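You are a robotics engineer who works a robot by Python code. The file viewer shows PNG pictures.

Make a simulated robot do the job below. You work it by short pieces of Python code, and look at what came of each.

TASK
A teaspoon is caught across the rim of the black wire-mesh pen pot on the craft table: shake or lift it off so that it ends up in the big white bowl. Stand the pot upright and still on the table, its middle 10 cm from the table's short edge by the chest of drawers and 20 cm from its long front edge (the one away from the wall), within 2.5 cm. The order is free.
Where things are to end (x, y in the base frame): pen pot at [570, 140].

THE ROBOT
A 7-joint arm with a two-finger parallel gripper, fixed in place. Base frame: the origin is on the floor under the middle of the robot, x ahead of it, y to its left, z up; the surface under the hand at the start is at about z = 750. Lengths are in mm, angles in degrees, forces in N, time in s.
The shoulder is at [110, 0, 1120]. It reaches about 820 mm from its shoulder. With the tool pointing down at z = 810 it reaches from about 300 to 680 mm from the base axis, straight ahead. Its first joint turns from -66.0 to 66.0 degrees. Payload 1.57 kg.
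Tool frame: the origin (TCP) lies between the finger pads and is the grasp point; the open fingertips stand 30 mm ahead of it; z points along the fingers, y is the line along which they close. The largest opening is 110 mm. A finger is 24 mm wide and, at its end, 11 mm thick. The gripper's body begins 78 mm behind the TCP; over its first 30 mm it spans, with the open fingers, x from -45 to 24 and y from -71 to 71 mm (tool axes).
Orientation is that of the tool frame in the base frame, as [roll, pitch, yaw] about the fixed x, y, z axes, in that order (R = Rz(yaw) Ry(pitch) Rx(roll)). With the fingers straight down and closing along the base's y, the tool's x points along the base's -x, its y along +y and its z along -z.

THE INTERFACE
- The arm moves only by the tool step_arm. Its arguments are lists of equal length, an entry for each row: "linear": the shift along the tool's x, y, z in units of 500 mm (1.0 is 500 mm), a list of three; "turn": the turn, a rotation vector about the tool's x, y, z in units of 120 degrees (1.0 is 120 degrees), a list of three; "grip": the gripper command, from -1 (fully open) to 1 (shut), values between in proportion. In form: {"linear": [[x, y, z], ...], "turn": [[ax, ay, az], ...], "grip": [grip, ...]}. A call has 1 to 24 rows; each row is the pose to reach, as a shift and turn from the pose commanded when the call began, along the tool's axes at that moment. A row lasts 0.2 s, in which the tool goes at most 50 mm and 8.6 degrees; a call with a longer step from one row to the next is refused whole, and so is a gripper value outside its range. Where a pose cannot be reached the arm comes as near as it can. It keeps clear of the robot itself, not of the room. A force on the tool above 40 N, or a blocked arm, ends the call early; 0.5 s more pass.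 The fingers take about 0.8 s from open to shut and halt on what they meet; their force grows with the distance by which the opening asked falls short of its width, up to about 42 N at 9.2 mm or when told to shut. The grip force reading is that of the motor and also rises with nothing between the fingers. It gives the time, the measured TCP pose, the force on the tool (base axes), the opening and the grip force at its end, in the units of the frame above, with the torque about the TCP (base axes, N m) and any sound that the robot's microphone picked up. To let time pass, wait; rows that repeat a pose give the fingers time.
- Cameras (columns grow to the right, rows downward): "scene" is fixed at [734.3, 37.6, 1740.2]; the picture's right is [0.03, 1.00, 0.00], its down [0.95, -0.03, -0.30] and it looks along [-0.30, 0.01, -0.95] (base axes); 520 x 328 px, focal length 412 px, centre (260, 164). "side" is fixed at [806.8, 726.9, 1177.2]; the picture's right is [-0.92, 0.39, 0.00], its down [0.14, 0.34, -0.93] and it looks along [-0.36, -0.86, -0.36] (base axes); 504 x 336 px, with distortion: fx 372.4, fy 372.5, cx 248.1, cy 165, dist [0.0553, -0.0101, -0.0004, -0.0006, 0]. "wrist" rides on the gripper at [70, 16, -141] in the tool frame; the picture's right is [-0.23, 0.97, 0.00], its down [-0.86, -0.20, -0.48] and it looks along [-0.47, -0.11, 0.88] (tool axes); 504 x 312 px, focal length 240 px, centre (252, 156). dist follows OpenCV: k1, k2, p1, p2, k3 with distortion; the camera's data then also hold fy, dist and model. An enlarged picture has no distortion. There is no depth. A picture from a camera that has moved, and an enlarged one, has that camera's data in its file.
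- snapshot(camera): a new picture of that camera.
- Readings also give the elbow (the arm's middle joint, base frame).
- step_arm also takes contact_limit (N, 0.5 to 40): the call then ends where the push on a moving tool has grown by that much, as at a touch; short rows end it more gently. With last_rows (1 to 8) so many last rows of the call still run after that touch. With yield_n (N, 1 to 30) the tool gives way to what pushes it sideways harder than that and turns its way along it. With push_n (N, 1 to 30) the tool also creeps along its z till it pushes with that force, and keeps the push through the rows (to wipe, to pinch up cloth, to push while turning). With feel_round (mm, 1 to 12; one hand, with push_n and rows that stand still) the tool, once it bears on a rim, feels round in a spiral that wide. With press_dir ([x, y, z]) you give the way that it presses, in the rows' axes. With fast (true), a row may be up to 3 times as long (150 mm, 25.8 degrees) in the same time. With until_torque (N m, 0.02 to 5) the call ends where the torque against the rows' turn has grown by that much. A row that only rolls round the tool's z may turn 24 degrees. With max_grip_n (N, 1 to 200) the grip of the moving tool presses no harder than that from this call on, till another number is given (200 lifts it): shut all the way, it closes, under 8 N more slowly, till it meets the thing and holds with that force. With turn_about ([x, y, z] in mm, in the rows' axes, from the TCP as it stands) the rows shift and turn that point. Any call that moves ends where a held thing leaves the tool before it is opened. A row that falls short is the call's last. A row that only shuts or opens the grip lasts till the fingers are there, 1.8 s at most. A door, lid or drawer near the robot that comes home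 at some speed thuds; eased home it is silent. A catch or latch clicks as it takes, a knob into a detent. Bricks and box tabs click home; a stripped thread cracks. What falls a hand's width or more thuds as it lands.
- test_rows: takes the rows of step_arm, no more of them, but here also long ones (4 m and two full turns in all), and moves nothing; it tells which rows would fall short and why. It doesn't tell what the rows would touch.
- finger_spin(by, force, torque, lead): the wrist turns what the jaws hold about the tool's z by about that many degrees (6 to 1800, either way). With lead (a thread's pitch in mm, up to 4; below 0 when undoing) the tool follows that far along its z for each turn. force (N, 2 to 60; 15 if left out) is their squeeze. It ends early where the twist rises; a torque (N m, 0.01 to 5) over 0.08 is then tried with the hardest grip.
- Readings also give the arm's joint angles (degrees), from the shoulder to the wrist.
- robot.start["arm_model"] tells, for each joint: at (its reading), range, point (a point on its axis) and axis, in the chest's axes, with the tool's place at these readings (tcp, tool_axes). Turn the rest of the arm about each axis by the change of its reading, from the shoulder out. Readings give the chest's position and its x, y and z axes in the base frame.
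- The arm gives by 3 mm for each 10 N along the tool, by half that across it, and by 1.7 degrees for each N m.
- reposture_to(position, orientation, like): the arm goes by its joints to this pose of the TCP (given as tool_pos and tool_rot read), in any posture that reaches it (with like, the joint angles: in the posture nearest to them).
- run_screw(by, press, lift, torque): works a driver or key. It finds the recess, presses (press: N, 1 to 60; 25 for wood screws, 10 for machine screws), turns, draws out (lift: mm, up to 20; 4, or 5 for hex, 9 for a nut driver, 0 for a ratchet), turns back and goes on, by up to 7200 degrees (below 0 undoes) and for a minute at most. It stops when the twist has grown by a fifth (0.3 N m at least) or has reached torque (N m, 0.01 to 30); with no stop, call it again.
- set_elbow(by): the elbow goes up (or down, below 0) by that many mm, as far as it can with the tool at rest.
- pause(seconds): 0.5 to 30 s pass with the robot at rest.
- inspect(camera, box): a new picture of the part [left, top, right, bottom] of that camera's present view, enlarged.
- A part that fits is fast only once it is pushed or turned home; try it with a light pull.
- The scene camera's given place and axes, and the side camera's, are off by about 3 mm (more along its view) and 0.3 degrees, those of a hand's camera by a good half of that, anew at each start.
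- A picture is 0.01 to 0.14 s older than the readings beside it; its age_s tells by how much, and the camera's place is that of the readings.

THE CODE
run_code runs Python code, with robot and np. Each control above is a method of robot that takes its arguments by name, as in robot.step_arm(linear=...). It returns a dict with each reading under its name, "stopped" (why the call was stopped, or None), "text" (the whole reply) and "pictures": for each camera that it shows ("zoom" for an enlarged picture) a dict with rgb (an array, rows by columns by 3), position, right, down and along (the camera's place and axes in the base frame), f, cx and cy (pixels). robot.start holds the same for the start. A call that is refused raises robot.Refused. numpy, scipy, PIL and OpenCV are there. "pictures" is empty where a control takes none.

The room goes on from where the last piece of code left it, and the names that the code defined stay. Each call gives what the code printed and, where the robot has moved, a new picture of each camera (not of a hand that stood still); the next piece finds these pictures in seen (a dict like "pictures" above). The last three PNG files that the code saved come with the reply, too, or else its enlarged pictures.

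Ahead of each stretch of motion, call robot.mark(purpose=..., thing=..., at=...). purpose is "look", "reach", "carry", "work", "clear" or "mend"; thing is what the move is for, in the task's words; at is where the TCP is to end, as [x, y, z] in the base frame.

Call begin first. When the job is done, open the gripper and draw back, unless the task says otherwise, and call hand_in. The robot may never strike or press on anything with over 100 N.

Request:
begin()

```text
The code runs in /workdir/runs/start0.
t: 0.0
tool_pos: [312.7, -165.4, 1035.6]
tool_rot: [-180.0, 0.0, -179.9]
contact_force: [-0.6, 0.5, -0.5]
torque: [0.0, -0.03, 0.01]
grip_width: 109.8
grasp_force: 0.0
joint angles: [26.3, 10.1, -3.1, 131.2, 0.9, 38.6, -30.0]
elbow: [187.6, -39.3, 1443.4]
chest position: [110.2, -0.5, 1119.5]
chest axes: [[1.0, 0.0002, 0.0], [-0.0002, 1.0, 0.0], [0.0, 0.0, 1.0]]
at 0 s; pictures: scene, wrist, side
```

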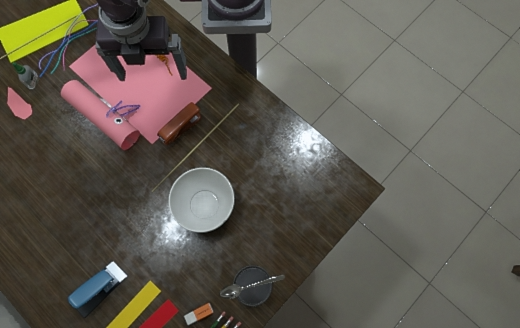

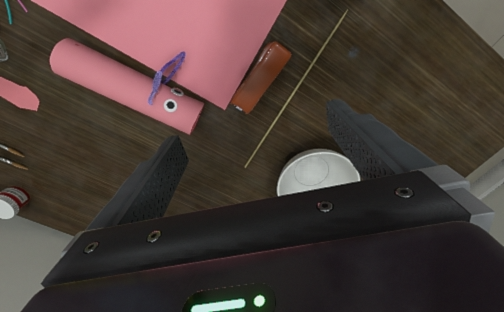

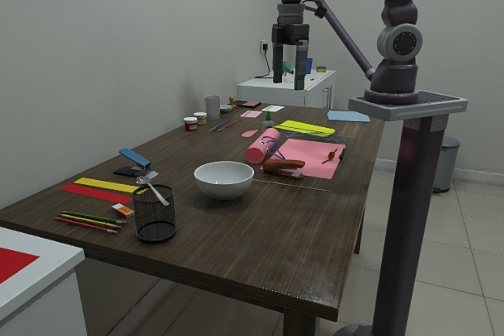

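```python
from PIL import Image
import json
print(robot.start.keys())
print(robot.start["arm_model"])
for k,v in robot.start["pictures"].items():
    print(k,{a:(b if a!='rgb' else b.shape) for a,b in v.items()})
z1=robot.inspect(camera="scene",box=[210,255,295,315])
z2=robot.inspect(camera="side",box=[115,160,195,250])
z3=robot.inspect(camera="scene",box=[150,150,400,328])
for z in (z1,z2,z3):
    print({a:(b if a!='rgb' else b.shape) for a,b in z['pictures']['zoom'].items()})
```

```text
dict_keys(['stopped', 'text', 't', 'tool_pos', 'tool_rot', 'contact_force', 'torque', 'grip_width', 'grasp_force', 'joint angles', 'elbow', 'chest position', 'chest axes', 'pictures', 'arm_model'])
{'at': [26.27, 10.14, -3.13, 131.23, 0.89, 38.64, -30.05], 'range': [[-64.0, 64.0], [-84.0, 118.0], [-147.0, 147.0], [2.0, 147.0], [-164.0, 164.0], [-115.0, 115.0], [-172.0, 172.0]], 'point': [[0.0, 0.0, -114.0], [0.0, 0.0, 0.0], [15.9, -7.9, 99.3], [76.2, -39.3, 326.4], [136.8, -73.8, 282.3], [203.1, -165.7, 152.9], [203.1, -165.7, 88.9]], 'axis': [[0.0, 0.0, -1.0], [0.4426, 0.8967, 0.0], [0.1579, -0.0779, 0.9844], [0.4901, 0.8716, -0.0096], [0.5405, -0.3126, -0.7811], [0.5007, 0.8656, 0.0], [0.0, 0.0, -1.0]], 'slides': [False, False, False, False, False, False, False], 'tcp': [203.1, -165.7, -84.1], 'tool_axes': [[-1.0, -0.0001, 0.0], [-0.0001, 1.0, 0.0], [0.0, 0.0, -1.0]]}
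scene {'position': array([ 734.3,   37.6, 1740.2]), 'right': array([0.0284, 0.9996, 0.    ]), 'down': array([ 0.9524, -0.027 , -0.3037]), 'along': array([-0.3035,  0.0086, -0.9528]), 'f': 411.7, 'cx': 260.0, 'cy': 164.0, 'age_s': 0.023, 'rgb': (328, 520, 3)}
wrist {'position': array([ 243.7, -149.3, 1178. ]), 'right': array([ 0.2247,  0.9744, -0.0013]), 'down': array([ 0.8557, -0.1967,  0.4785]), 'along': array([ 0.4661, -0.1086, -0.8781]), 'f': 240.4, 'cx': 252.0, 'cy': 156.0, 'age_s': 0.035, 'rgb': (312, 504, 3)}
side {'position': array([ 806.8,  726.9, 1177.2]), 'right': array([-0.9212,  0.389 ,  0.    ]), 'down': array([ 0.1416,  0.3352, -0.9314]), 'along': array([-0.3624, -0.8581, -0.3639]), 'f': 372.4, 'cx': 248.1, 'cy': 165.0, 'fy': 372.5, 'dist': array([ 0.0553, -0.0101, -0.0004, -0.0006,  0.    ]), 'model': 'radial', 'age_s': 0.035, 'rgb': (336, 504, 3)}
{'position': array([ 734.3,   37.6, 1740.2]), 'right': array([0.0284, 0.9996, 0.    ]), 'down': array([ 0.9524, -0.027 , -0.3037]), 'along': array([-0.3035,  0.0086, -0.9528]), 'f': 2250.8, 'cx': 301.0, 'cy': -497.5, 'age_s': 0.023, 'rgb': (328, 520, 3)}
{'position': array([ 806.8,  726.9, 1177.2]), 'right': array([-0.9212,  0.389 ,  0.    ]), 'down': array([ 0.1416,  0.3352, -0.9314]), 'along': array([-0.3624, -0.8581, -0.3639]), 'f': 1377.1, 'cx': 594.0, 'cy': 18.5, 'age_s': 0.035, 'rgb': (332, 504, 3)}
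{'position': array([ 734.3,   37.6, 1740.2]), 'right': array([0.0284, 0.9996, 0.    ]), 'down': array([ 0.9524, -0.027 , -0.3037]), 'along': array([-0.3035,  0.0086, -0.9528]), 'f': 758.7, 'cx': 232.4, 'cy': 25.8, 'age_s': 0.023, 'rgb': (328, 520, 3)}
at 0 s; pictures: 002_zoom.png, 003_zoom.png, 004_zoom.png
```

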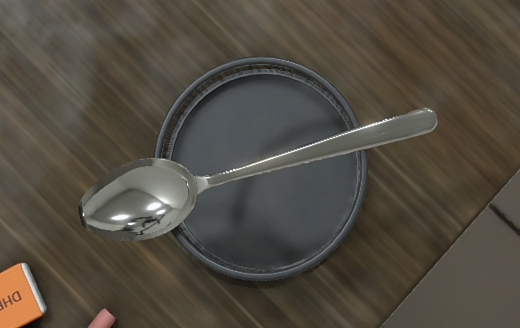

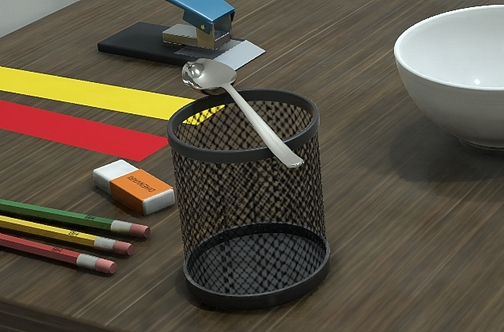

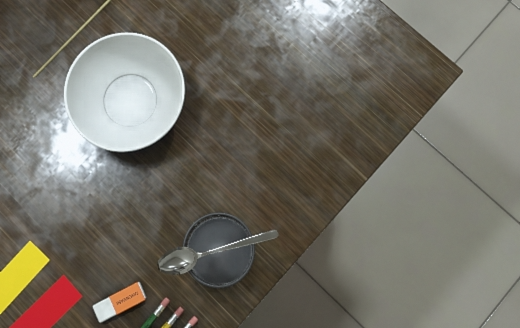

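```python
import cv2
from scipy.spatial.transform import Rotation as Ro
from scipy.optimize import least_squares
def ray(c,u,v):
    if 'dist' in c:
        K=np.array([[c['f'],0,c['cx']],[0,c['fy'],c['cy']],[0,0,1.]])
        x,y=cv2.undistortPoints(np.array([[[u,v]]],float),K,np.array(c['dist']))[0,0]
    else:
        x=(u-c['cx'])/c['f'];y=(v-c['cy'])/c['f']
    d=np.array(c['along'])+x*np.array(c['right'])+y*np.array(c['down'])
    return np.array(c['position']),d/np.linalg.norm(d)
def onz(c,u,v,z):
    o,d=ray(c,u,v);return o+d*(z-o[2])/d[2]
def proj(c,P):
    P=np.atleast_2d(P)-np.array(c['position'])
    x=P@np.array(c['right']);y=P@np.array(c['down']);z=P@np.array(c['along'])
    x=x/z;y=y/z
    if 'dist' in c:
        k1,k2,p1,p2,k3=c['dist'];r=x*x+y*y;s=1+k1*r+k2*r*r
        x,y=x*s+2*p1*x*y+p2*(r+2*x*x),y*s+p1*(r+2*y*y)+2*p2*x*y
    return np.c_[c['cx']+c['f']*x,c['cy']+c['f']*y]
def tri(*obs):
    A=np.zeros((3,3));b=np.zeros(3);R=[ray(*o) for o in obs]
    for o,d in R:
        M=np.eye(3)-np.outer(d,d);A+=M;b+=M@o
    P=np.linalg.solve(A,b)
    return P,[round(np.linalg.norm(np.cross(P-o,d)),1) for o,d in R]
np.set_printoptions(precision=1,suppress=True)
c1,c2,c3=[z['pictures']['zoom'] for z in (z1,z2,z3)]
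SC=robot.start['pictures']['scene'];SD=robot.start['pictures']['side'];W0=robot.start['pictures']['wrist']
print('handle end',tri((c1,437,118),(c2,297,166)))
print('neck',tri((c1,205,182),(c2,227,86)))
print('tip',tri((c1,80,214),(c2,192,61)))
print('corner',tri((c3,462,71),(SD,338,307)))
print('edge',onz(c3,462,71,750),onz(c3,237,328,750),onz(c3,386,0,750))
z4=robot.inspect(camera="side",box=[180,150,270,210])
z5=robot.inspect(camera="scene",box=[150,160,260,240])
z6=robot.inspect(camera="side",box=[125,165,185,215])
c4,c5,c6=[z['pictures']['zoom'] for z in (z4,z5,z6)]
```

```text
handle end (array([700.6,  90.2, 851.4]), [np.float64(1.8), np.float64(1.8)])
neck (array([721.2,   2. , 863.1]), [np.float64(1.3), np.float64(1.3)])
tip (array([732.6, -44.8, 861.9]), [np.float64(2.7), np.float64(2.7)])
corner (array([493.9, 350.9, 755.8]), [np.float64(1.1), np.float64(1.1)])
edge [491.4 353.2 750. ] [804.4  41.2 750. ] [387.4 260.2 750. ]
at 0 s; pictures: 005_zoom.png, 006_zoom.png, 007_zoom.png
```

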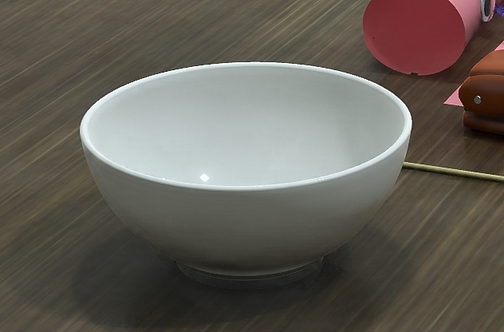

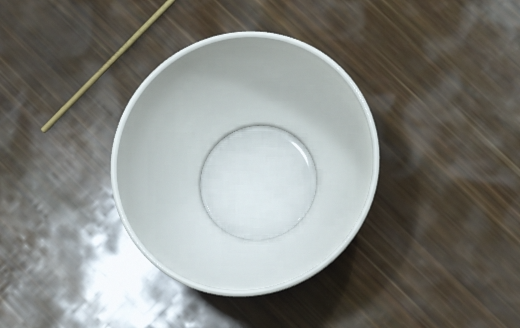

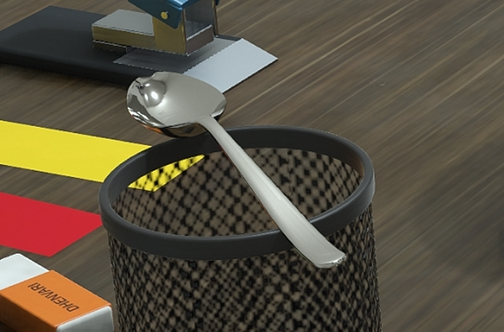

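```python
def fitc(obs,p0):
    def res(p):
        r=[]
        t=np.linspace(0,2*np.pi,3000)
        C=np.c_[p[0]+p[3]*np.cos(t),p[1]+p[3]*np.sin(t),np.full_like(t,p[2])]
        for c,pts in obs:
            uv=proj(c,C);s=np.linalg.norm(p[:3]-c['position'])/c['f']
            for q in pts:
                r.append(np.min(np.linalg.norm(uv-q,axis=1))*s)
        return r
    s=least_squares(res,p0,diff_step=1e-4);return s.x,np.sqrt(np.mean(s.fun**2))
print('pot rim',fitc([(c1,[(262,57),(368,168),(262,281),(156,150),(337,89),(187,89),(338,246),(188,249)]),(c6,[(100,197),(373,170),(260,126),(160,143),(340,137),(200,238),(130,226),(340,207)])],[715,20,850,42]))
print('bowl rim',fitc([(c5,[(250,31),(111,168),(379,165),(240,297),(150,72),(338,68),(339,257),(150,262)]),(c4,[(80,130),(411,117),(250,62),(240,190),(130,175),(350,170),(130,82),(360,79)])],[510,-90,820,78]))
print('bowl bottom',[onz(c5,u,v,760) for u,v in [(259,182),(200,182),(318,182)]])
co=onz(c3,462,71,750);e1=onz(c3,237,328,750)-co;e1/=np.linalg.norm(e1);e2=onz(SC,165,0,750)-co;e2/=np.linalg.norm(e2)
print(co,e1*100,e2*100,co+200*e1+100*e2)
print('handle end',tri((c1,437,118),(c6,334,265)))
print('neck',tri((c1,207,182),(c6,210,123)))
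print('pot base',onz(c2,257,275,750),onz(c2,184,273,754),onz(c2,330,262,754),onz(c1,264,169,752))
for uv in [(437,118),(425,108),(432,131),(365,125),(368,147),(300,149),(304,163),(207,182),(80,214),(140,158),(145,240)]: print(uv,onz(c1,*uv,855))
```

```text
pot rim (array([716. ,  23. , 851.6,  40.4]), np.float64(1.0968468173081944))
bowl rim (array([524.1, -90.7, 821.6,  74.9]), np.float64(1.6125042358771648))
bowl bottom [array([520.9, -90.3, 760. ]), array([ 519.9, -125.1,  760. ]), array([521.9, -55.4, 760. ])]
[491.4 353.2 750. ] [ 70.8 -70.6   0. ] [-71.4 -70.1   0. ] [561.7 142.  750. ]
handle end (array([700.6,  90.2, 851.4]), [np.float64(1.8), np.float64(1.8)])
neck (array([720.9,   2.8, 862.8]), [np.float64(1.1), np.float64(1.1)])
pot base [718.9  18.7 750. ] [757.9   6.9 754. ] [678.1  27.6 754. ] [713.5  22.6 752. ]
(437, 118) [699.   90.3 855. ]
(425, 108) [695.2  85.9 855. ]
(432, 131) [703.7  88.1 855. ]
(365, 125) [700.8  62.8 855. ]
(368, 147) [708.8  63.7 855. ]
(300, 149) [708.8  37.9 855. ]
(304, 163) [713.9  39.3 855. ]
(207, 182) [719.8   2.6 855. ]
(80, 214) [729.9 -45.2 855. ]
(140, 158) [710.4 -22.6 855. ]
(145, 240) [739.8 -20.9 855. ]
at 0 s; pictures: none, as the robot has not moved
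```

```python
def Rof(rpy): return Ro.from_euler('xyz',rpy,degrees=True)
cur={'p':np.array(robot.start['tool_pos'],float),'R':Rof(robot.start['tool_rot']),'g':-1.0}
def rows(poses,base=None):
    b=base or cur
    L=[];T=[];G=[]
    for p,R,g in poses:
        L.append((b['R'].inv().apply(np.array(p,float)-b['p'])/500).tolist())
        T.append(((b['R'].inv()*R).as_rotvec(degrees=True)/120).tolist());G.append(float(g))
    return dict(linear=L,turn=T,grip=G)
Rdown=Rof([180,0,180])
def Rz(a): return Ro.from_euler('z',a,degrees=True)
def Rax(ax,a): ax=np.array(ax,float);return Ro.from_rotvec(ax/np.linalg.norm(ax)*a,degrees=True)
def gw(w): return 1-2*w/110
s=np.array([-0.224,0.975,0]);s/=np.linalg.norm(s)
for tilt in (0,6,9,12,15):
    R=Rax(s,-tilt)*Rz(-77)*Rdown
    tip=np.array([716,18,850.]);p=tip-30*R.apply([0,0,1])
    print(tilt,p,R.apply([0,0,100]),robot.test_rows(**rows([(p,R,0)]))['text'])
z7=robot.inspect(camera="side",box=[255,10,330,100])
z8=robot.inspect(camera="scene",box=[85,5,200,90])
z9=robot.inspect(camera="wrist",box=[60,80,460,260])
c7,c8,c9=[z['pictures']['zoom'] for z in (z7,z8,z9)]
```

```text
0 [716.  18. 880.] [   0.    0. -100.] would fall short: row 1 (row 1: the arm is stretched; short by 23.0 mm and 4.0 degrees; no clear posture reaches the last pose from here; it does with the tool turned by [3.0, -15.0, 0.0] degrees about the base axes)
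6 [712.9  17.3 879.8] [ 10.2   2.3 -99.5] every row is in reach
9 [711.4  16.9 879.6] [ 15.2   3.5 -98.8] every row is in reach
12 [709.9  16.6 879.3] [ 20.3   4.7 -97.8] every row is in reach
15 [708.4  16.3 879. ] [ 25.2   5.8 -96.6] every row is in reach
at 0 s; pictures: scene, wrist, side, 013_zoom.png, 014_zoom.png, 015_zoom.png
```

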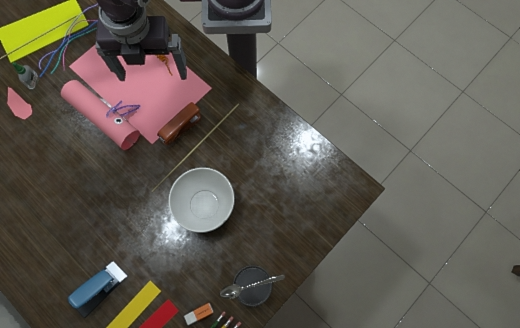

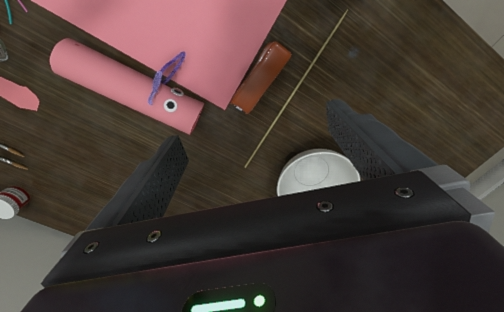

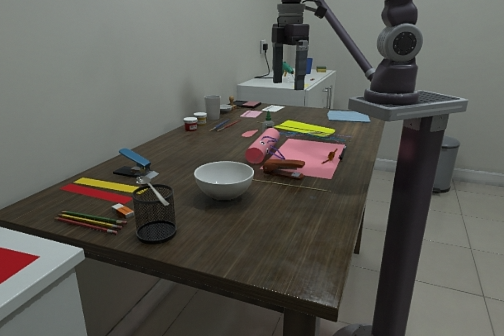

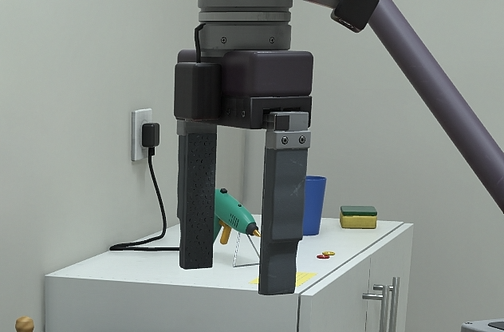

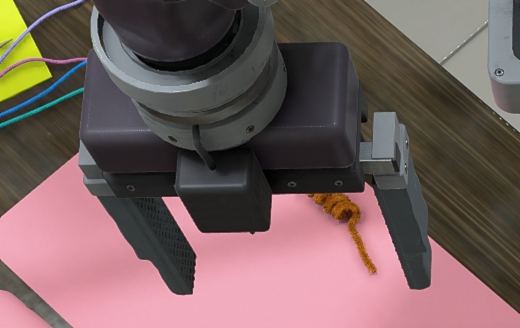

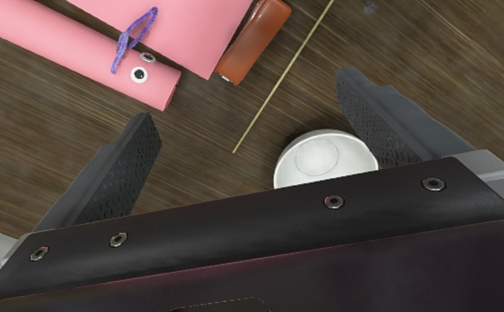

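```python
def tips(p,R,w):
    return np.array([p+R.apply([x,y,30]) for y in (-w/2,w/2) for x in (-12,12)])
T=tips(cur['p'],cur['R'],110)
for c in (c7,c8,c9): print(proj(c,T))
from scipy.spatial.transform import Slerp
from scipy.interpolate import CubicSpline, PchipInterpolator
def path(way,step=38,astep=7.5,base=None,nmin=2):
    """smooth path through waypoints (p,R,g), eased at both ends"""
    b=base or cur
    P=[b['p']]+[np.array(w[0],float) for w in way];Rs=[b['R']]+[w[1] for w in way];G=[b['g']]+[w[2] for w in way]
    d=[max(np.linalg.norm(P[i+1]-P[i])/step,np.degrees((Rs[i].inv()*Rs[i+1]).magnitude())/astep,1e-3) for i in range(len(way))]
    t=np.r_[0,np.cumsum(d)]
    fp=PchipInterpolator(t,np.array(P));fr=Slerp(t,Ro.concatenate(Rs))
    n=max(nmin,int(np.ceil(t[-1]))+1)
    while True:
        w=np.ones(n)
        if n>=3: w[0]=0.55;w[-1]=0.45
        u=np.minimum(np.cumsum(w)/w.sum()*t[-1],t[-1])
        out=[(fp(x),fr(x),np.interp(x,t,G)) for x in u]
        pp=np.array([P[0]]+[o[0] for o in out])
        if np.linalg.norm(np.diff(pp,axis=0),axis=1).max()<48: return out
        n+=1
def go(poses,**kw):
    r=robot.step_arm(**rows(poses),**kw)
    if r['stopped']:
        cur.update(p=np.array(r['tool_pos'],float),R=Rof(r['tool_rot']),g=poses[-1][2])
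    else:
        cur.update(p=np.array(poses[-1][0],float),R=poses[-1][1],g=poses[-1][2])
    print(r['text']);print('cmd',cur['p'],cur['R'].as_euler('xyz',degrees=True))
    return r
Rg=Rax(s,-8)*Rz(-75.5)*Rdown
zg=Rg.apply([0,0,1])
spn=np.array([716.0,21,858.])
pg=spn-22*zg
pre=pg-45*zg
print(pg,pre)
P1=path([(pre+[-70,-25,55],Rax(s,-6)*Rz(-66)*Rdown,gw(34)),(pre,Rg,gw(28))])
print(len(P1),robot.test_rows(**rows(P1))['text'])
print(robot.test_rows(**rows([(pre,Rg,0),(pg,Rg,0),(pg+[8,0,-8],Rg,0)]))['text'])
for p in P1: print(p[0],p[2])
```

```text
[[186.8 273.9]
 [215.  271.9]
 [259.2 298. ]
 [289.5 295.6]]
[[192.5 304.4]
 [195.7 263.4]
 [405.4 298.7]
 [406.7 257.8]]
[[163.8 139.8]
 [150.2 106.4]
 [334.2 104.1]
 [330.6  66.1]]
[713.   20.3 879.8] [706.9  18.9 924.3]
14 every row is in reach
every row is in reach
[ 331.8 -154.5 1035.4] -0.9267522966192613
[ 365.8 -135.6 1034.1] -0.7935746541088273
[ 399.1 -117.6 1031.7] -0.6603970115983935
[ 431.6 -100.5 1028.1] -0.5272193690879594
[ 463.4  -84.3 1023.6] -0.39404172657752556
[ 494.5  -68.9 1018. ] -0.2608640840670915
[ 525.1  -54.4 1011.5] -0.12768644155665754
[ 555.   -40.7 1004.2] 0.0054912009537761985
[584.4 -27.8 996.1] 0.1386688434642105
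[613.4 -15.6 987.2] 0.27184648597464456
[641.8  -4.2 977.4] 0.3890617348163465
[669.1   6.1 959.7] 0.4306320842419565
[695.3  15.1 935.5] 0.47220243366756653
[706.9  18.9 924.3] 0.49090909090909096
at 0 s; pictures: scene, wrist, side
```

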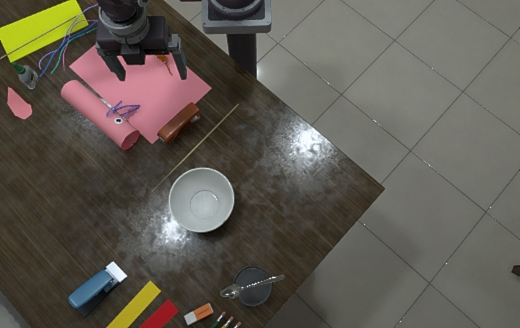

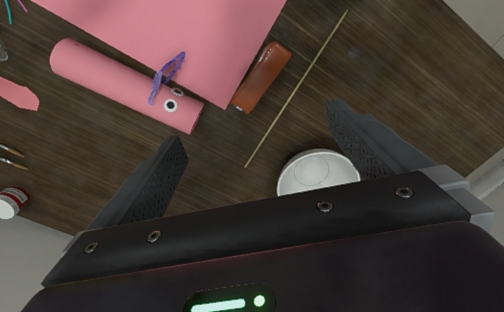

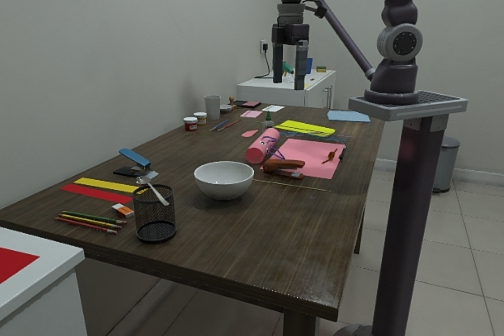

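```python
Rg=Rax(s,-9)*Rz(-75.5)*Rdown
zg=Rg.apply([0,0,1])
spn=np.array([720.0,21,856.])
pg=spn-22*zg
pre=pg-42*zg
P1=path([(pre+[-70,-25,55],Rax(s,-7)*Rz(-66)*Rdown,gw(34)),(pre,Rg,gw(28))])
print(robot.test_rows(**rows(P1+[(pg,Rg,0)]))['text'])
robot.mark(purpose="reach",thing="teaspoon",at=pg.tolist())
r=go(P1)
za=robot.inspect(camera="wrist",box=[150,20,360,160])
zb=robot.inspect(camera="side",box=[110,135,200,225])
ca,cb=[z['pictures']['zoom'] for z in (za,zb)]
```

```text
every row is in reach
t: 3.4
tool_pos: [710.6, 18.3, 918.5]
tool_rot: [171.3, 0.4, 104.6]
contact_force: [0.1, -0.1, -0.6]
torque: [-0.03, 0.03, 0.01]
grip_width: 28.8
grasp_force: 0.0
joint angles: [-7.7, 70.9, -7.1, 37.8, 8.5, 63.0, 77.9]
elbow: [434.1, 39.2, 1207.5]
joints allow a turn about the tool's z of: [100.0, -280.0]
chest position: [110.2, -0.5, 1119.5]
chest axes: [[1.0, 0.0, 0.0], [0.0, 1.0, 0.0], [0.0, 0.0, 1.0]]
cmd [710.2  18.8 919.2] [171.    0.2 104.5]
at 3 s; pictures: scene, wrist, side, 022_zoom.png, 023_zoom.png
```

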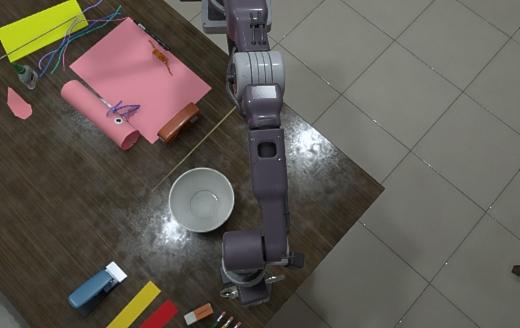

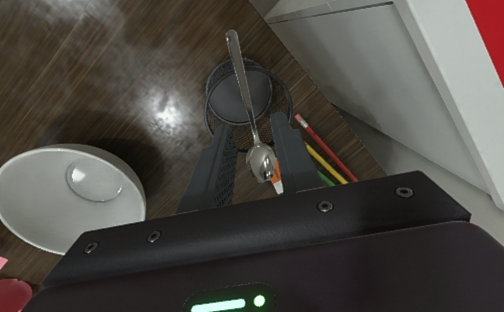

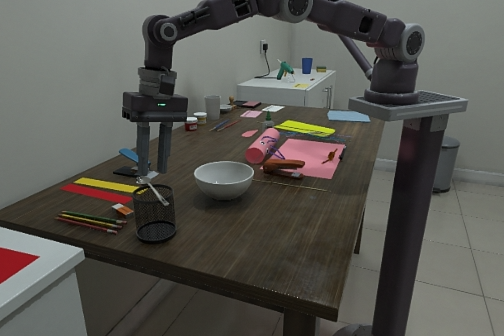

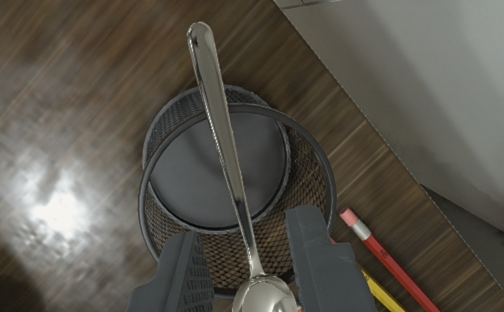

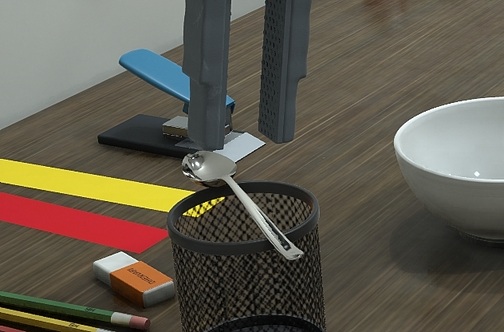

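```python
pm=np.array(r['tool_pos']);Rm=Rof(r['tool_rot'])
T=tips(pm,Rm,28.8);print(T)
print(proj(ca,T));print(proj(cb,T))
print('end',tri((ca,198,22),(c6,334,265)),tri((ca,198,22),(c1,437,118)))
print('neck',tri((ca,256,270),(c6,210,123)))
potW=[(138,205),(336,195),(240,104),(180,123),(300,126),(150,252)]
potS=[(100,197),(373,170),(260,126),(160,143),(340,137),(200,238),(130,226),(340,207)]
print(fitc([(ca,potW),(c6,potS)],[715,20,850,42]))
for uv,z in [((198,22),850),((218,108),852),((238,195),856),((256,270),860)]: print(onz(ca,*uv,z), Rm.inv().apply(onz(ca,*uv,z)-pm))
zc_=robot.inspect(camera="wrist",box=[0,130,170,265]);cc=zc_['pictures']['zoom']
```

```text
[[704.3   4.  886.8]
 [698.2  27.3 886.6]
 [731.8  11.2 891.1]
 [725.8  34.5 890.9]]
[[213.5 286.7]
 [195.4 224.7]
 [292.7 270.2]
 [279.3 206.1]]
[[257.  135.3]
 [275.9 149. ]
 [207.3 140.1]
 [225.5 154.2]]
end (array([702.3,  88.4, 850.6]), [np.float64(0.2), np.float64(0.2)]) (array([700.1,  88.1, 886.5]), [np.float64(0.3), np.float64(0.3)])
neck (array([722.8,  -0.4, 861.9]), [np.float64(1.3), np.float64(1.3)])
(array([717.9,  21.5, 851.1,  40.2]), np.float64(0.27154319267292637))
[702.6  88.4 850. ] [70.3 -0.5 68.7]
[709.4  60.4 852. ] [41.5 -0.7 66.9]
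[716.9  28.8 856. ] [ 9.  -0.8 63. ]
[724.4  -1.7 860. ] [-22.4  -0.6  59.2]
at 3 s; pictures: 025_zoom.png
```

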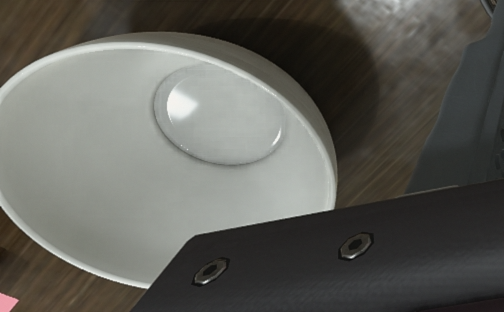

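```python
pg=cur['p']+Rg.apply([-1.5,-0.5,40])
robot.mark(purpose="reach",thing="teaspoon",at=pg.tolist())
P=path([(pg,Rg,gw(28))],step=14)
r=go(P+[(pg,Rg,gw(28)),(pg,Rg,1.0)],max_grip_n=20)
za=robot.inspect(camera="wrist",box=[150,20,360,190])
zb=robot.inspect(camera="side",box=[110,150,200,245])
ca2,cb2=[z['pictures']['zoom'] for z in (za,zb)]
```

```text
t: 6.0
tool_pos: [717.8, 18.9, 879.0]
tool_rot: [171.2, 0.3, 104.7]
contact_force: [0.2, 0.8, 0.5]
mean force: [-0.14, 0.12, -0.07]
torque: [-0.03, 0.03, 0.02]
grip_width: 5.1
grasp_force: 14.6
joint angles: [-7.2, 76.7, -6.2, 32.9, 7.8, 61.9, 78.4]
elbow: [439.5, 38.9, 1169.6]
joints allow a turn about the tool's z of: [100.0, -280.0]
chest position: [110.2, -0.5, 1119.5]
chest axes: [[1.0, 0.0, 0.0], [0.0, 1.0, 0.0], [0.0, 0.0, 1.0]]
cmd [716.2  18.6 879.6] [171.    0.2 104.5]
at 6 s; pictures: scene, wrist, side, 027_zoom.png, 028_zoom.png
```

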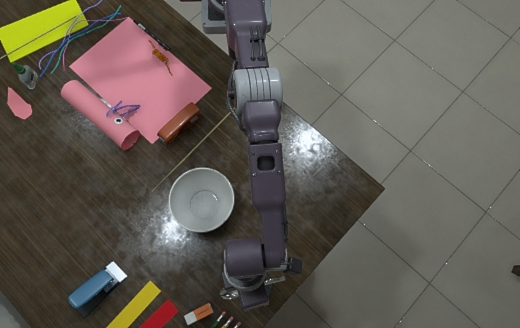

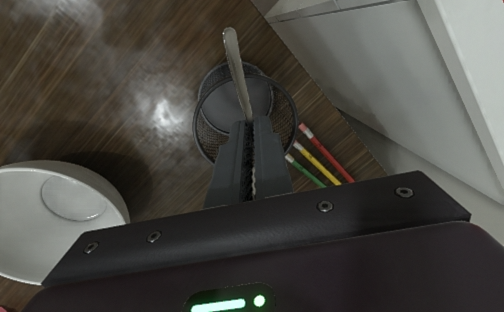

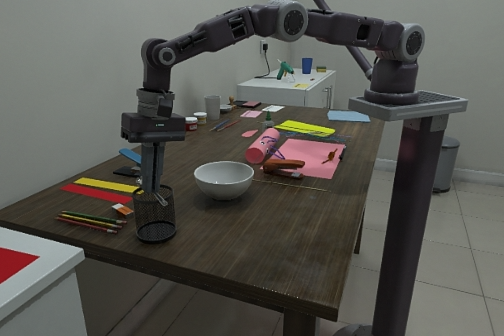

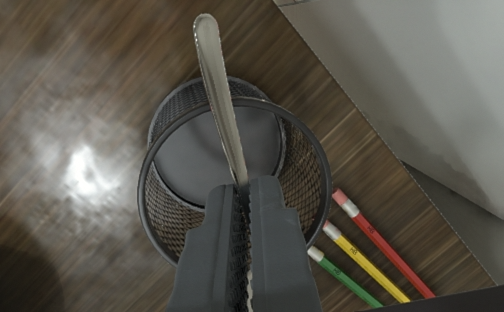

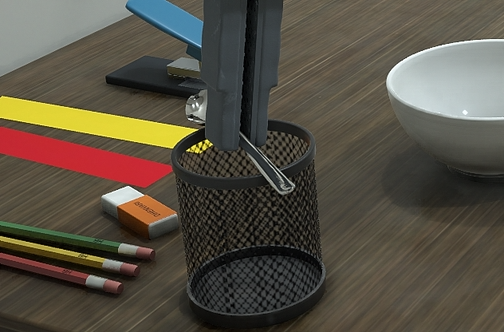

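```python
bS=[(80,130),(411,117),(250,62),(240,190),(130,175),(350,170),(130,82),(360,79)]
print(fitc([(cc,[(20,62),(120,41),(250,76),(320,145),(334,200),(120,284),(50,257),(0,208)]),(c4,bS)],[522,-90,820,75]))
print(tri((cc,219,111),(c5,259,182)))
print([onz(cc,u,v,760) for u,v in [(153,102),(286,122),(225,165)]])
# spoon points in tool frame
pm=np.array(r['tool_pos']);Rm=Rof(r['tool_rot'])
e=tri((ca2,203,13),(cb2,288,195));print(e,Rm.inv().apply(e[0]-pm))
print(Rm.inv().apply(np.array([735,-47,861.])-pm))
Rb=Rz(-50)*Rdown*Ro.from_euler('y',27,degrees=True)
print(Rb.apply([-100,0,0]),Rb.apply([0,0,100]))
B=np.array([525,-91,0.])
mid_t=np.array([1,0,23.])
pb=B+[0,0,800]-Rb.apply(mid_t)
preb=pb+[0,0,50]
P2=path([(pg+[-6,-1,42],Rg,1),((pg+preb)/2*[1,1,0]+[-15,-10,935],Slerp([0,1],Ro.concatenate([Rg,Rb]))(0.55),1),(preb+[6,3,25],Slerp([0,1],Ro.concatenate([Rg,Rb]))(0.95),1),(preb,Rb,1)],step=30)
print(len(P2),robot.test_rows(**rows(P2+[(pb,Rb,1)]))['text'])
for p,R,g in P2+[(pb,Rb,1)]: print(p,p+R.apply([71,0,29]),p+R.apply([-68,0,18]))
```

```text
(array([526.2, -91.6, 821.7,  74.8]), np.float64(0.8873701440803414))
(array([521.3, -91.9, 755.1]), [np.float64(1.7), np.float64(1.7)])
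[array([493.2, -81.8, 760. ]), array([559.6, -99.9, 760. ]), array([ 519.4, -127.8,  760. ])]
(array([705.4,  87.2, 848.8]), [np.float64(0.1), np.float64(0.1)]) [69.4  0.8 30.3]
[-68.   -2.9  18.1]
[ 57.3 -68.3 -45.4] [-29.2  34.8 -89.1]
11 every row is in reach
[715.2  18.4 899.3] [701.8  88.2 870.4] [734.9 -46.8 881.8]
[709.9  17.5 922. ] [696.2  87.3 893.3] [729.8 -47.6 904.3]
[695.6   9.5 927.5] [676.5  79.5 902.7] [718.5 -53.4 905.9]
[671.2  -7.2 931.5] [646.8  62.5 910.8] [696.7 -67.6 906. ]
[642.4 -27.6 933.9] [613.   41.3 917.6] [670.2 -85.2 904.5]
[615.1 -46.6 935. ] [581.   21.  923.2] [ 644.9 -101.   901.7]
[591.1 -62.7 932.1] [552.6   3.3 924.9] [ 622.4 -113.7  895.2]
[565.8 -79.4 921. ] [523.4 -15.6 918.4] [ 598.3 -127.   880.6]
[545.2 -92.7 904.8] [499.2 -31.3 906.7] [ 578.5 -136.5  861. ]
[534.6 -98.6 883.8] [486.1 -39.5 889.3] [ 568.2 -139.6  837.6]
[532.3 -99.7 870. ] [483.2 -41.1 876.4] [ 566.  -139.8  823.1]
[532.3 -99.7 820. ] [483.2 -41.1 826.4] [ 566.  -139.8  773.1]
at 6 s; pictures: scene, wrist, side
```

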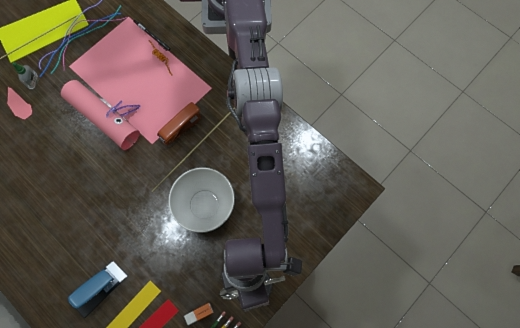

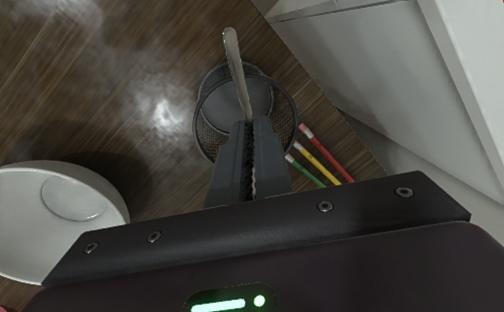

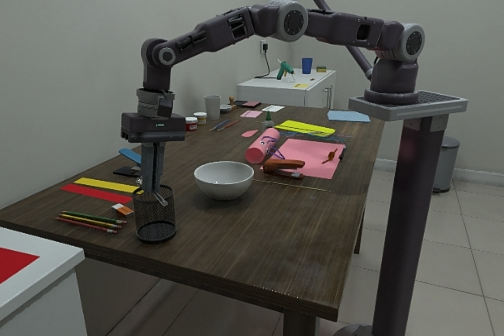

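```python
B=np.array([526,-91.5,0.])
h=Rz(-50).apply([-1,0,0])
pb=B+[0,0,797]+9*h-Rb.apply(mid_t)
preb=pb+[0,0,32]
SL=Slerp([0,1],Ro.concatenate([Rg,Rb]))
P2=path([(pg+[-6,-1,42],Rg,1),((pg+preb)/2*[1,1,0]+[-5,-3,930],SL(0.52),1),(preb+[8,4,32],SL(0.96),1),(preb,Rb,1)],step=30)
robot.mark(purpose="carry",thing="teaspoon",at=pb.tolist())
r=go(P2)
za=robot.inspect(camera="wrist",box=[120,0,380,200])
zb=robot.inspect(camera="side",box=[175,130,275,210])
zc_=robot.inspect(camera="scene",box=[150,150,260,240])
ca3,cb3,cc3=[z['pictures']['zoom'] for z in (za,zb,zc_)]
```

```text
t: 8.6
tool_pos: [527.2, -94.4, 848.7]
tool_rot: [179.7, -27.0, 129.8]
contact_force: [-0.1, 0.3, -1.1]
torque: [0.05, -0.01, -0.01]
grip_width: 4.9
grasp_force: 22.3
joint angles: [17.3, 69.0, 4.8, 63.7, 11.6, 69.8, 29.4]
elbow: [419.9, -93.2, 1214.0]
joints allow a turn about the tool's z of: [160.0, -250.0]
chest position: [110.2, -0.5, 1119.5]
chest axes: [[1.0, 0.0, 0.0], [0.0, 1.0, 0.0], [0.0, 0.0, 1.0]]
cmd [527.5 -93.3 849. ] [180. -27. 130.]
at 9 s; pictures: scene, wrist, side, 033_zoom.png, 034_zoom.png, 035_zoom.png
```

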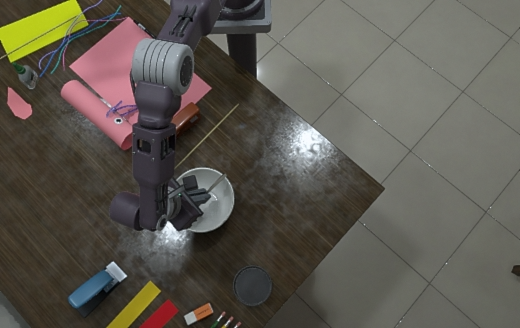

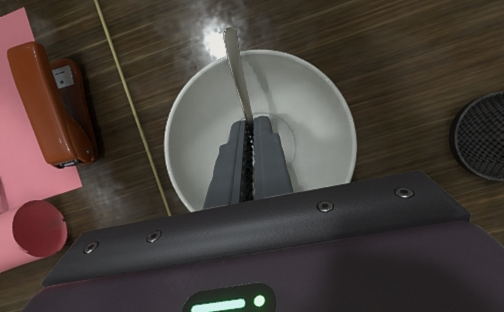

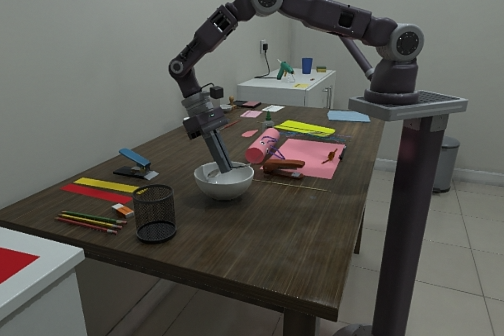

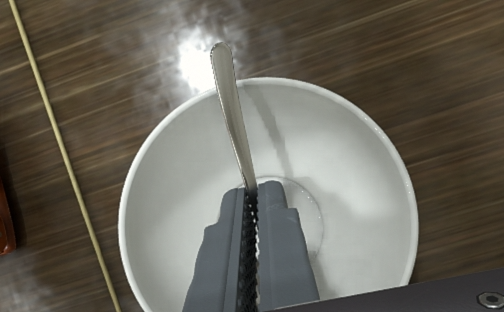

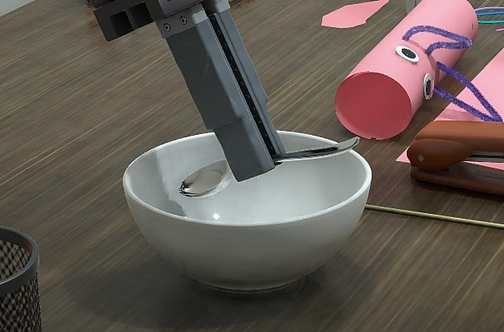

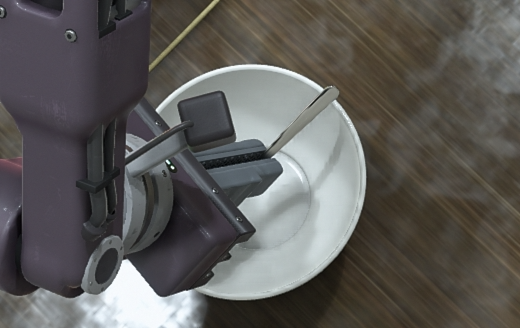

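```python
pm=np.array(r['tool_pos']);Rm=Rof(r['tool_rot'])
bf=fitc([(ca3,[(119,228),(418,220),(270,77),(160,126),(370,117),(140,305),(410,275)]),(c4,bS)],[522,-90,820,75]);print(bf)
e=tri((ca3,219,43),(cb3,359,139));print(e,Rm.inv().apply(e[0]-pm))
tp=pm+Rm.apply([-68,-2,18]);print(tp,proj(cb3,tp))
Bc=bf[0][:2]
print('r handle',np.linalg.norm(e[0][:2]-Bc),'r tip',np.linalg.norm(tp[:2]-Bc))
# outer profile overlay
im=cv2.resize(c4['rgb'],None,fx=2,fy=2)
t=np.linspace(0,2*np.pi,200)
for z in (821,810,800,790,780,770,762):
    rr=np.sqrt(75.2**2-(824-z)**2);print(z,rr)
    uv=proj(c4,np.c_[Bc[0]+rr*np.cos(t),Bc[1]+rr*np.sin(t),np.full(200,z)])*2
    cv2.polylines(im,[uv.astype(np.int32)],True,(255,0,0),1)
Image.fromarray(im).save('ov.png')
```

```text
(array([527. , -93.1, 820.8,  74.3]), np.float64(0.5638734427539308))
(array([478.8, -34.3, 856.8]), [np.float64(0.8), np.float64(0.8)]) [72.4  1.1 27.8]
[ 559.3 -135.9  801.8] [[175.3 185.7]]
r handle 76.00124429451046 r tip 53.570075735873054
821 75.14013574648372
810 73.88531653853829
800 71.26738384422428
790 67.07488352580272
780 60.98393231007657
770 52.335838581224635
762 42.55631562999787
at 9 s; pictures: ov.png
```

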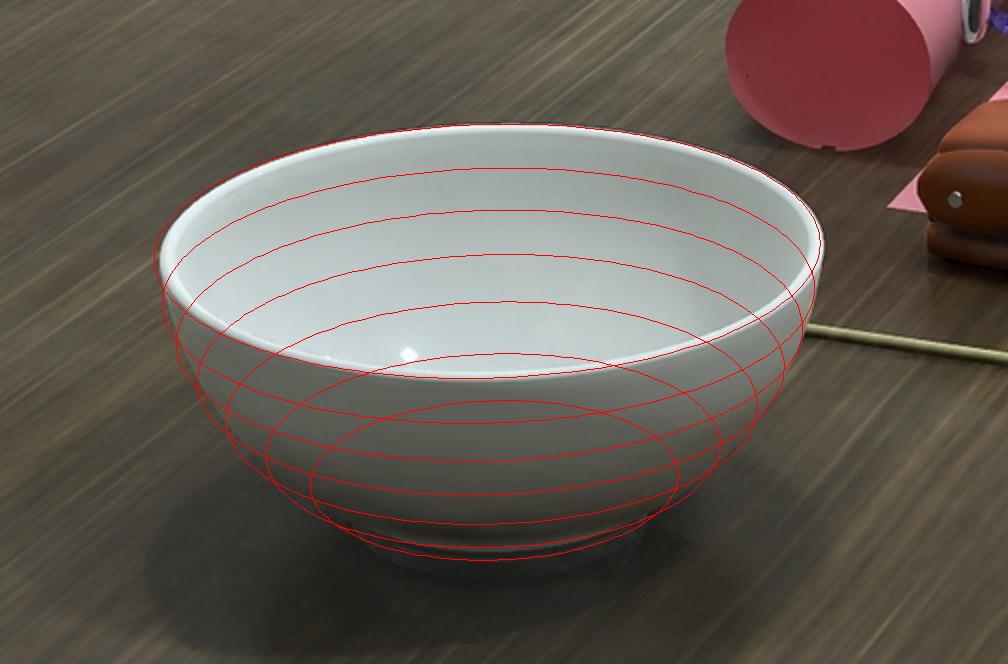

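```python
pb=cur['p']+4.5*h+[0,0,-28]
robot.mark(purpose="carry",thing="teaspoon",at=pb.tolist())
r=go(path([(pb,Rb,1)],step=7),contact_limit=2.5)
robot.mark(purpose="clear",thing="teaspoon",at=cur['p'].tolist())
r=go([(cur['p'],cur['R'],gw(26))])
za=robot.inspect(camera="wrist",box=[120,0,380,200])
zb=robot.inspect(camera="side",box=[175,130,275,210])
zc_=robot.inspect(camera="scene",box=[150,150,300,320])
ca4,cb4,cc4=[z['pictures']['zoom'] for z in (za,zb,zc_)]
```

```text
t: 10.8
tool_pos: [524.4, -90.8, 822.6]
tool_rot: [179.8, -27.0, 129.8]
contact_force: [-0.3, -0.2, 0.4]
torque: [0.04, 0.02, 0.0]
grip_width: 4.9
grasp_force: 22.4
joint angles: [16.9, 72.0, 4.9, 63.7, 11.7, 66.9, 29.0]
elbow: [425.0, -92.8, 1199.4]
joints allow a turn about the tool's z of: [160.0, -250.0]
chest position: [110.2, -0.5, 1119.5]
chest axes: [[1.0, 0.0, 0.0], [0.0, 1.0, 0.0], [0.0, 0.0, 1.0]]
stopped in row 6: the force on the tool changed by as much as was asked; the commanded pose now lies on the row's line, as far along as the tool got
cmd [524.4 -90.8 822.6] [179.8 -27.  129.8]
t: 11.5
tool_pos: [524.3, -90.7, 822.5]
tool_rot: [179.8, -27.0, 129.8]
contact_force: [0.2, 0.1, -0.1]
mean force: [-0.05, 0.07, -0.02]
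torque: [0.0, 0.0, 0.01]
grip_width: 25.9
grasp_force: 0.1
joint angles: [16.9, 72.0, 4.9, 63.7, 11.7, 66.9, 29.0]
elbow: [425.0, -92.8, 1199.4]
joints allow a turn about the tool's z of: [160.0, -250.0]
chest position: [110.2, -0.5, 1119.5]
chest axes: [[1.0, 0.0, 0.0], [0.0, 1.0, 0.0], [0.0, 0.0, 1.0]]
cmd [524.4 -90.8 822.6] [179.8 -27.  129.8]
at 12 s; pictures: scene, wrist, side, 039_zoom.png, 040_zoom.png, 041_zoom.png
```

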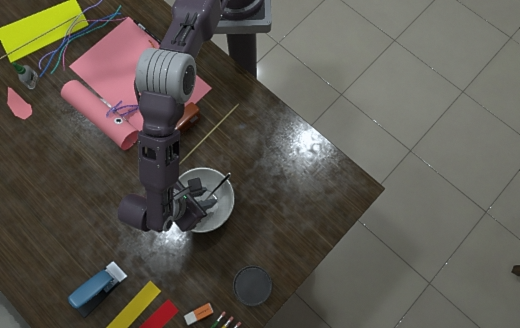

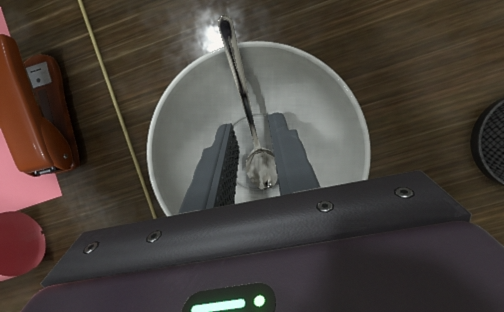

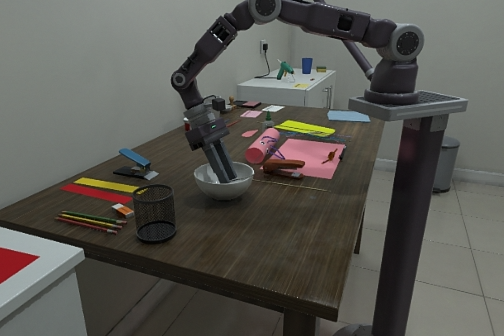

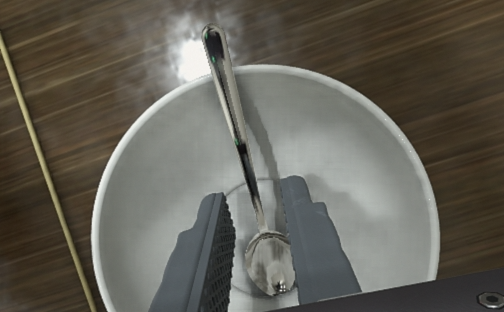

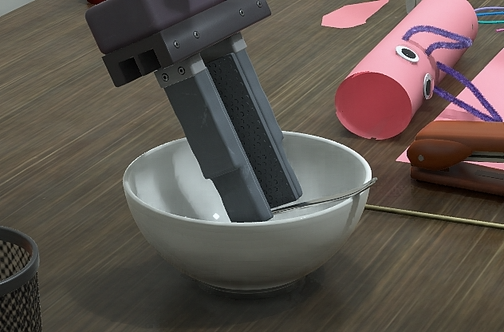

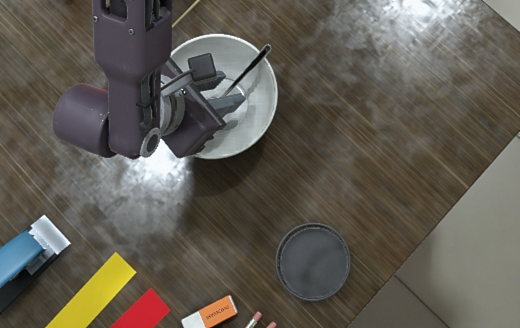

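```python
pot=np.array([719,21,846.])   # middle of the rim band
for tilt in (9,12,15,18):
    Rp=Ro.from_euler('y',-tilt,degrees=True)*Rdown
    pp=pot+0*Rp.apply([0,0,1])
    pt=np.array([569,140,846.])
    print(tilt,robot.test_rows(**rows([(pp+[0,0,70],Rp,-1),(pp,Rp,-1),(pp+[8,0,-8],Rp,-1),(pp+[-5,0,40],Rp,-1),(pt+[0,0,30],Rp,-1),(pt,Rp,-1)]))['text'])
print('chest corner',tri((SC,513,269),(SD,83,249)))
Rp=Ro.from_euler('y',-14,degrees=True)*Rdown
zp=Rp.apply([0,0,1])
pp=pot.copy()
prep=pp-58*zp
SL=Slerp([0,1],Ro.concatenate([cur['R'],Rp]))
up=cur['p']+[10,-8,62]
P3=path([(up,SL(0.1),gw(28)),(np.array([610,-42,932.]),SL(0.55),gw(85)),(prep+[-16,-3,20],SL(0.97),-1),(prep,Rp,-1)],step=30)
print(len(P3),robot.test_rows(**rows(P3+[(pp,Rp,-1)]))['text'])
for p,R,g in P3: print(p,round(g,2),tips(p,R,(1-g)*55+22)[:,2].min().round())
```

```text
9 every row is in reach
12 every row is in reach
15 every row is in reach
18 every row is in reach
chest corner (array([ 765.1,  469.5, 1025.5]), [np.float64(60.9), np.float64(60.9)])
12 every row is in reach
[525.2 -95.1 840.7] 0.52 808.0
[529.9 -98.4 870. ] 0.5 837.0
[537.1 -98.2 890. ] 0.41 857.0
[551.5 -89.1 906.6] 0.16 872.0
[571.8 -72.9 920.6] -0.1 886.0
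[594.2 -54.5 929.7] -0.35 894.0
[615. -38. 932.] -0.58 897.0
[636.  -19.7 931. ] -0.7 897.0
[657.6  -0.7 928.8] -0.82 895.0
[678.5  13.8 925. ] -0.94 892.0
[697.3  20.  914.5] -1.0 882.0
[705.   21.  902.3] -1.0 870.0
at 12 s; pictures: scene, wrist, side
```

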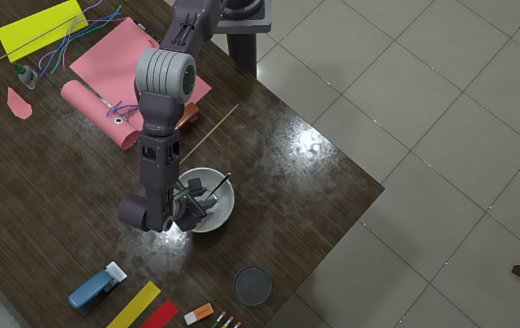

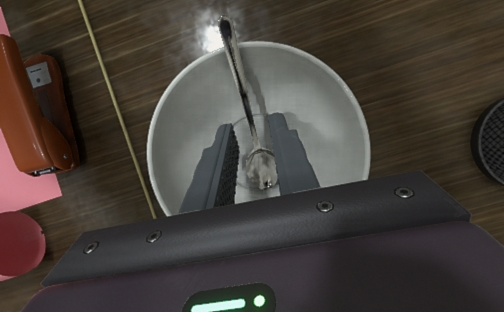

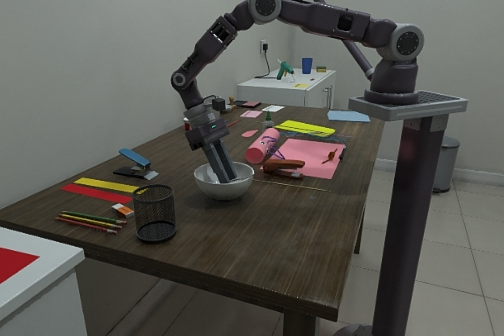

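```python
Rp=Ro.from_euler('y',-11,degrees=True)*Rdown
zp=Rp.apply([0,0,1])
pp=np.array([718.5,21,846.])
prep=pp-56*zp
SL=Slerp([0,1],Ro.concatenate([cur['R'],Rp]))
P3=path([(up,SL(0.1),gw(28)),(np.array([610,-42,926.]),SL(0.55),gw(85)),(prep+[-16,-3,18],SL(0.97),-1),(prep,Rp,-1)],step=30)
robot.mark(purpose="reach",thing="pen pot",at=pp.tolist())
r=go(P3)
za=robot.inspect(camera="wrist",box=[150,30,360,170])
zb=robot.inspect(camera="side",box=[110,150,200,245])
ca5,cb5=[z['pictures']['zoom'] for z in (za,zb)]
```

```text
t: 14.4
tool_pos: [709.2, 22.3, 900.3]
tool_rot: [-179.6, 10.7, -179.5]
contact_force: [-0.4, -0.6, 0.1]
torque: [0.02, -0.03, 0.01]
grip_width: 109.4
grasp_force: 0.0
joint angles: [-5.1, 68.0, 5.9, 50.4, -8.9, 51.3, 11.3]
elbow: [428.5, 35.2, 1220.8]
joints allow a turn about the tool's z of: [180.0, -210.0]
chest position: [110.2, -0.5, 1119.5]
chest axes: [[1.0, 0.0, 0.0], [0.0, 1.0, 0.0], [0.0, 0.0, 1.0]]
cmd [707.8  21.  901. ] [180.  11. 180.]
at 14 s; pictures: scene, wrist, side, 050_zoom.png, 051_zoom.png
```

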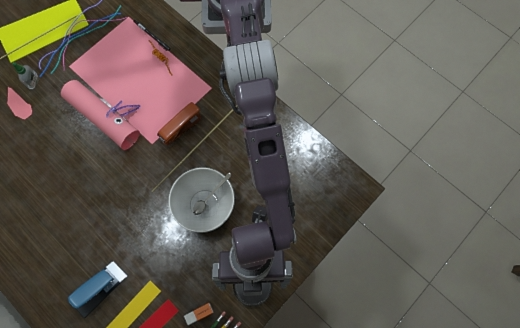

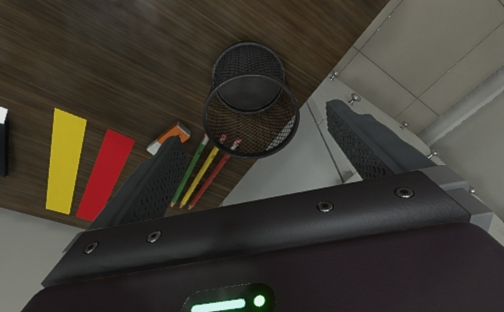

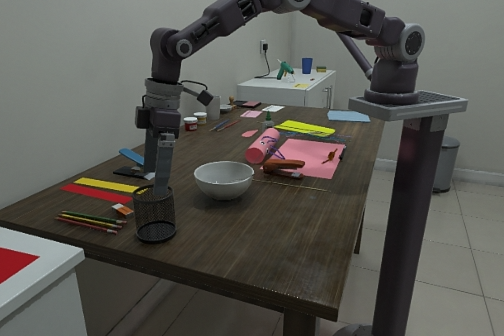

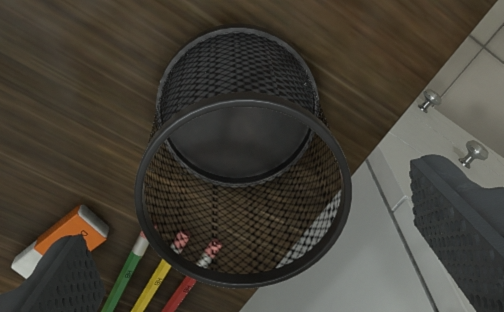

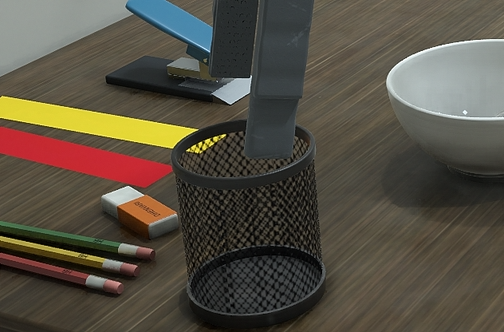

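```python
pf=fitc([(ca5,[(135,198),(352,190),(245,288),(240,98),(165,258),(325,252)]),(c6,potS)],[715,20,850,42]);print(pf)
pm=np.array(r['tool_pos']);Rm=Rof(r['tool_rot'])
print(Rm.inv().apply(pf[0][:3]-[0,0,4]-pm))
print('table edge',onz(ca5,470,8,750),onz(ca5,370,152,750),onz(ca5,242,309,750))
```

```text
(array([717.4,  20.8, 850.7,  40.4]), np.float64(0.30343703570835434))
[ 1.9 -1.2 54.2]
table edge [697.6 138.6 750. ] [760.9  86.8 750. ] [858.5  -8.6 750. ]
at 14 s; pictures: none, as the robot has not moved
```

```python
pp=np.array([716.8,20.2,845.])
robot.mark(purpose="reach",thing="pen pot",at=pp.tolist())
r=go(path([(pp,Rp,-1)],step=18)+[(pp,Rp,1.0)],max_grip_n=14)
za=robot.inspect(camera="wrist",box=[130,30,380,210])
zb=robot.inspect(camera="side",box=[110,150,200,245])
```

```text
t: 18.5
tool_pos: [717.3, 20.6, 843.3]
tool_rot: [-179.7, 10.8, -179.6]
contact_force: [0.0, -0.3, 0.9]
torque: [0.01, 0.04, -0.02]
grip_width: 77.7
grasp_force: 12.1
joint angles: [-4.8, 76.4, 6.7, 43.7, -10.2, 49.5, 11.3]
elbow: [444.1, 30.4, 1173.6]
joints allow a turn about the tool's z of: [170.0, -210.0]
chest position: [110.2, -0.5, 1119.5]
chest axes: [[1.0, 0.0, 0.0], [0.0, 1.0, 0.0], [0.0, 0.0, 1.0]]
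cmd [716.8  20.2 845. ] [180.  11. 180.]
at 19 s; pictures: scene, wrist, side, 054_zoom.png, 055_zoom.png
```

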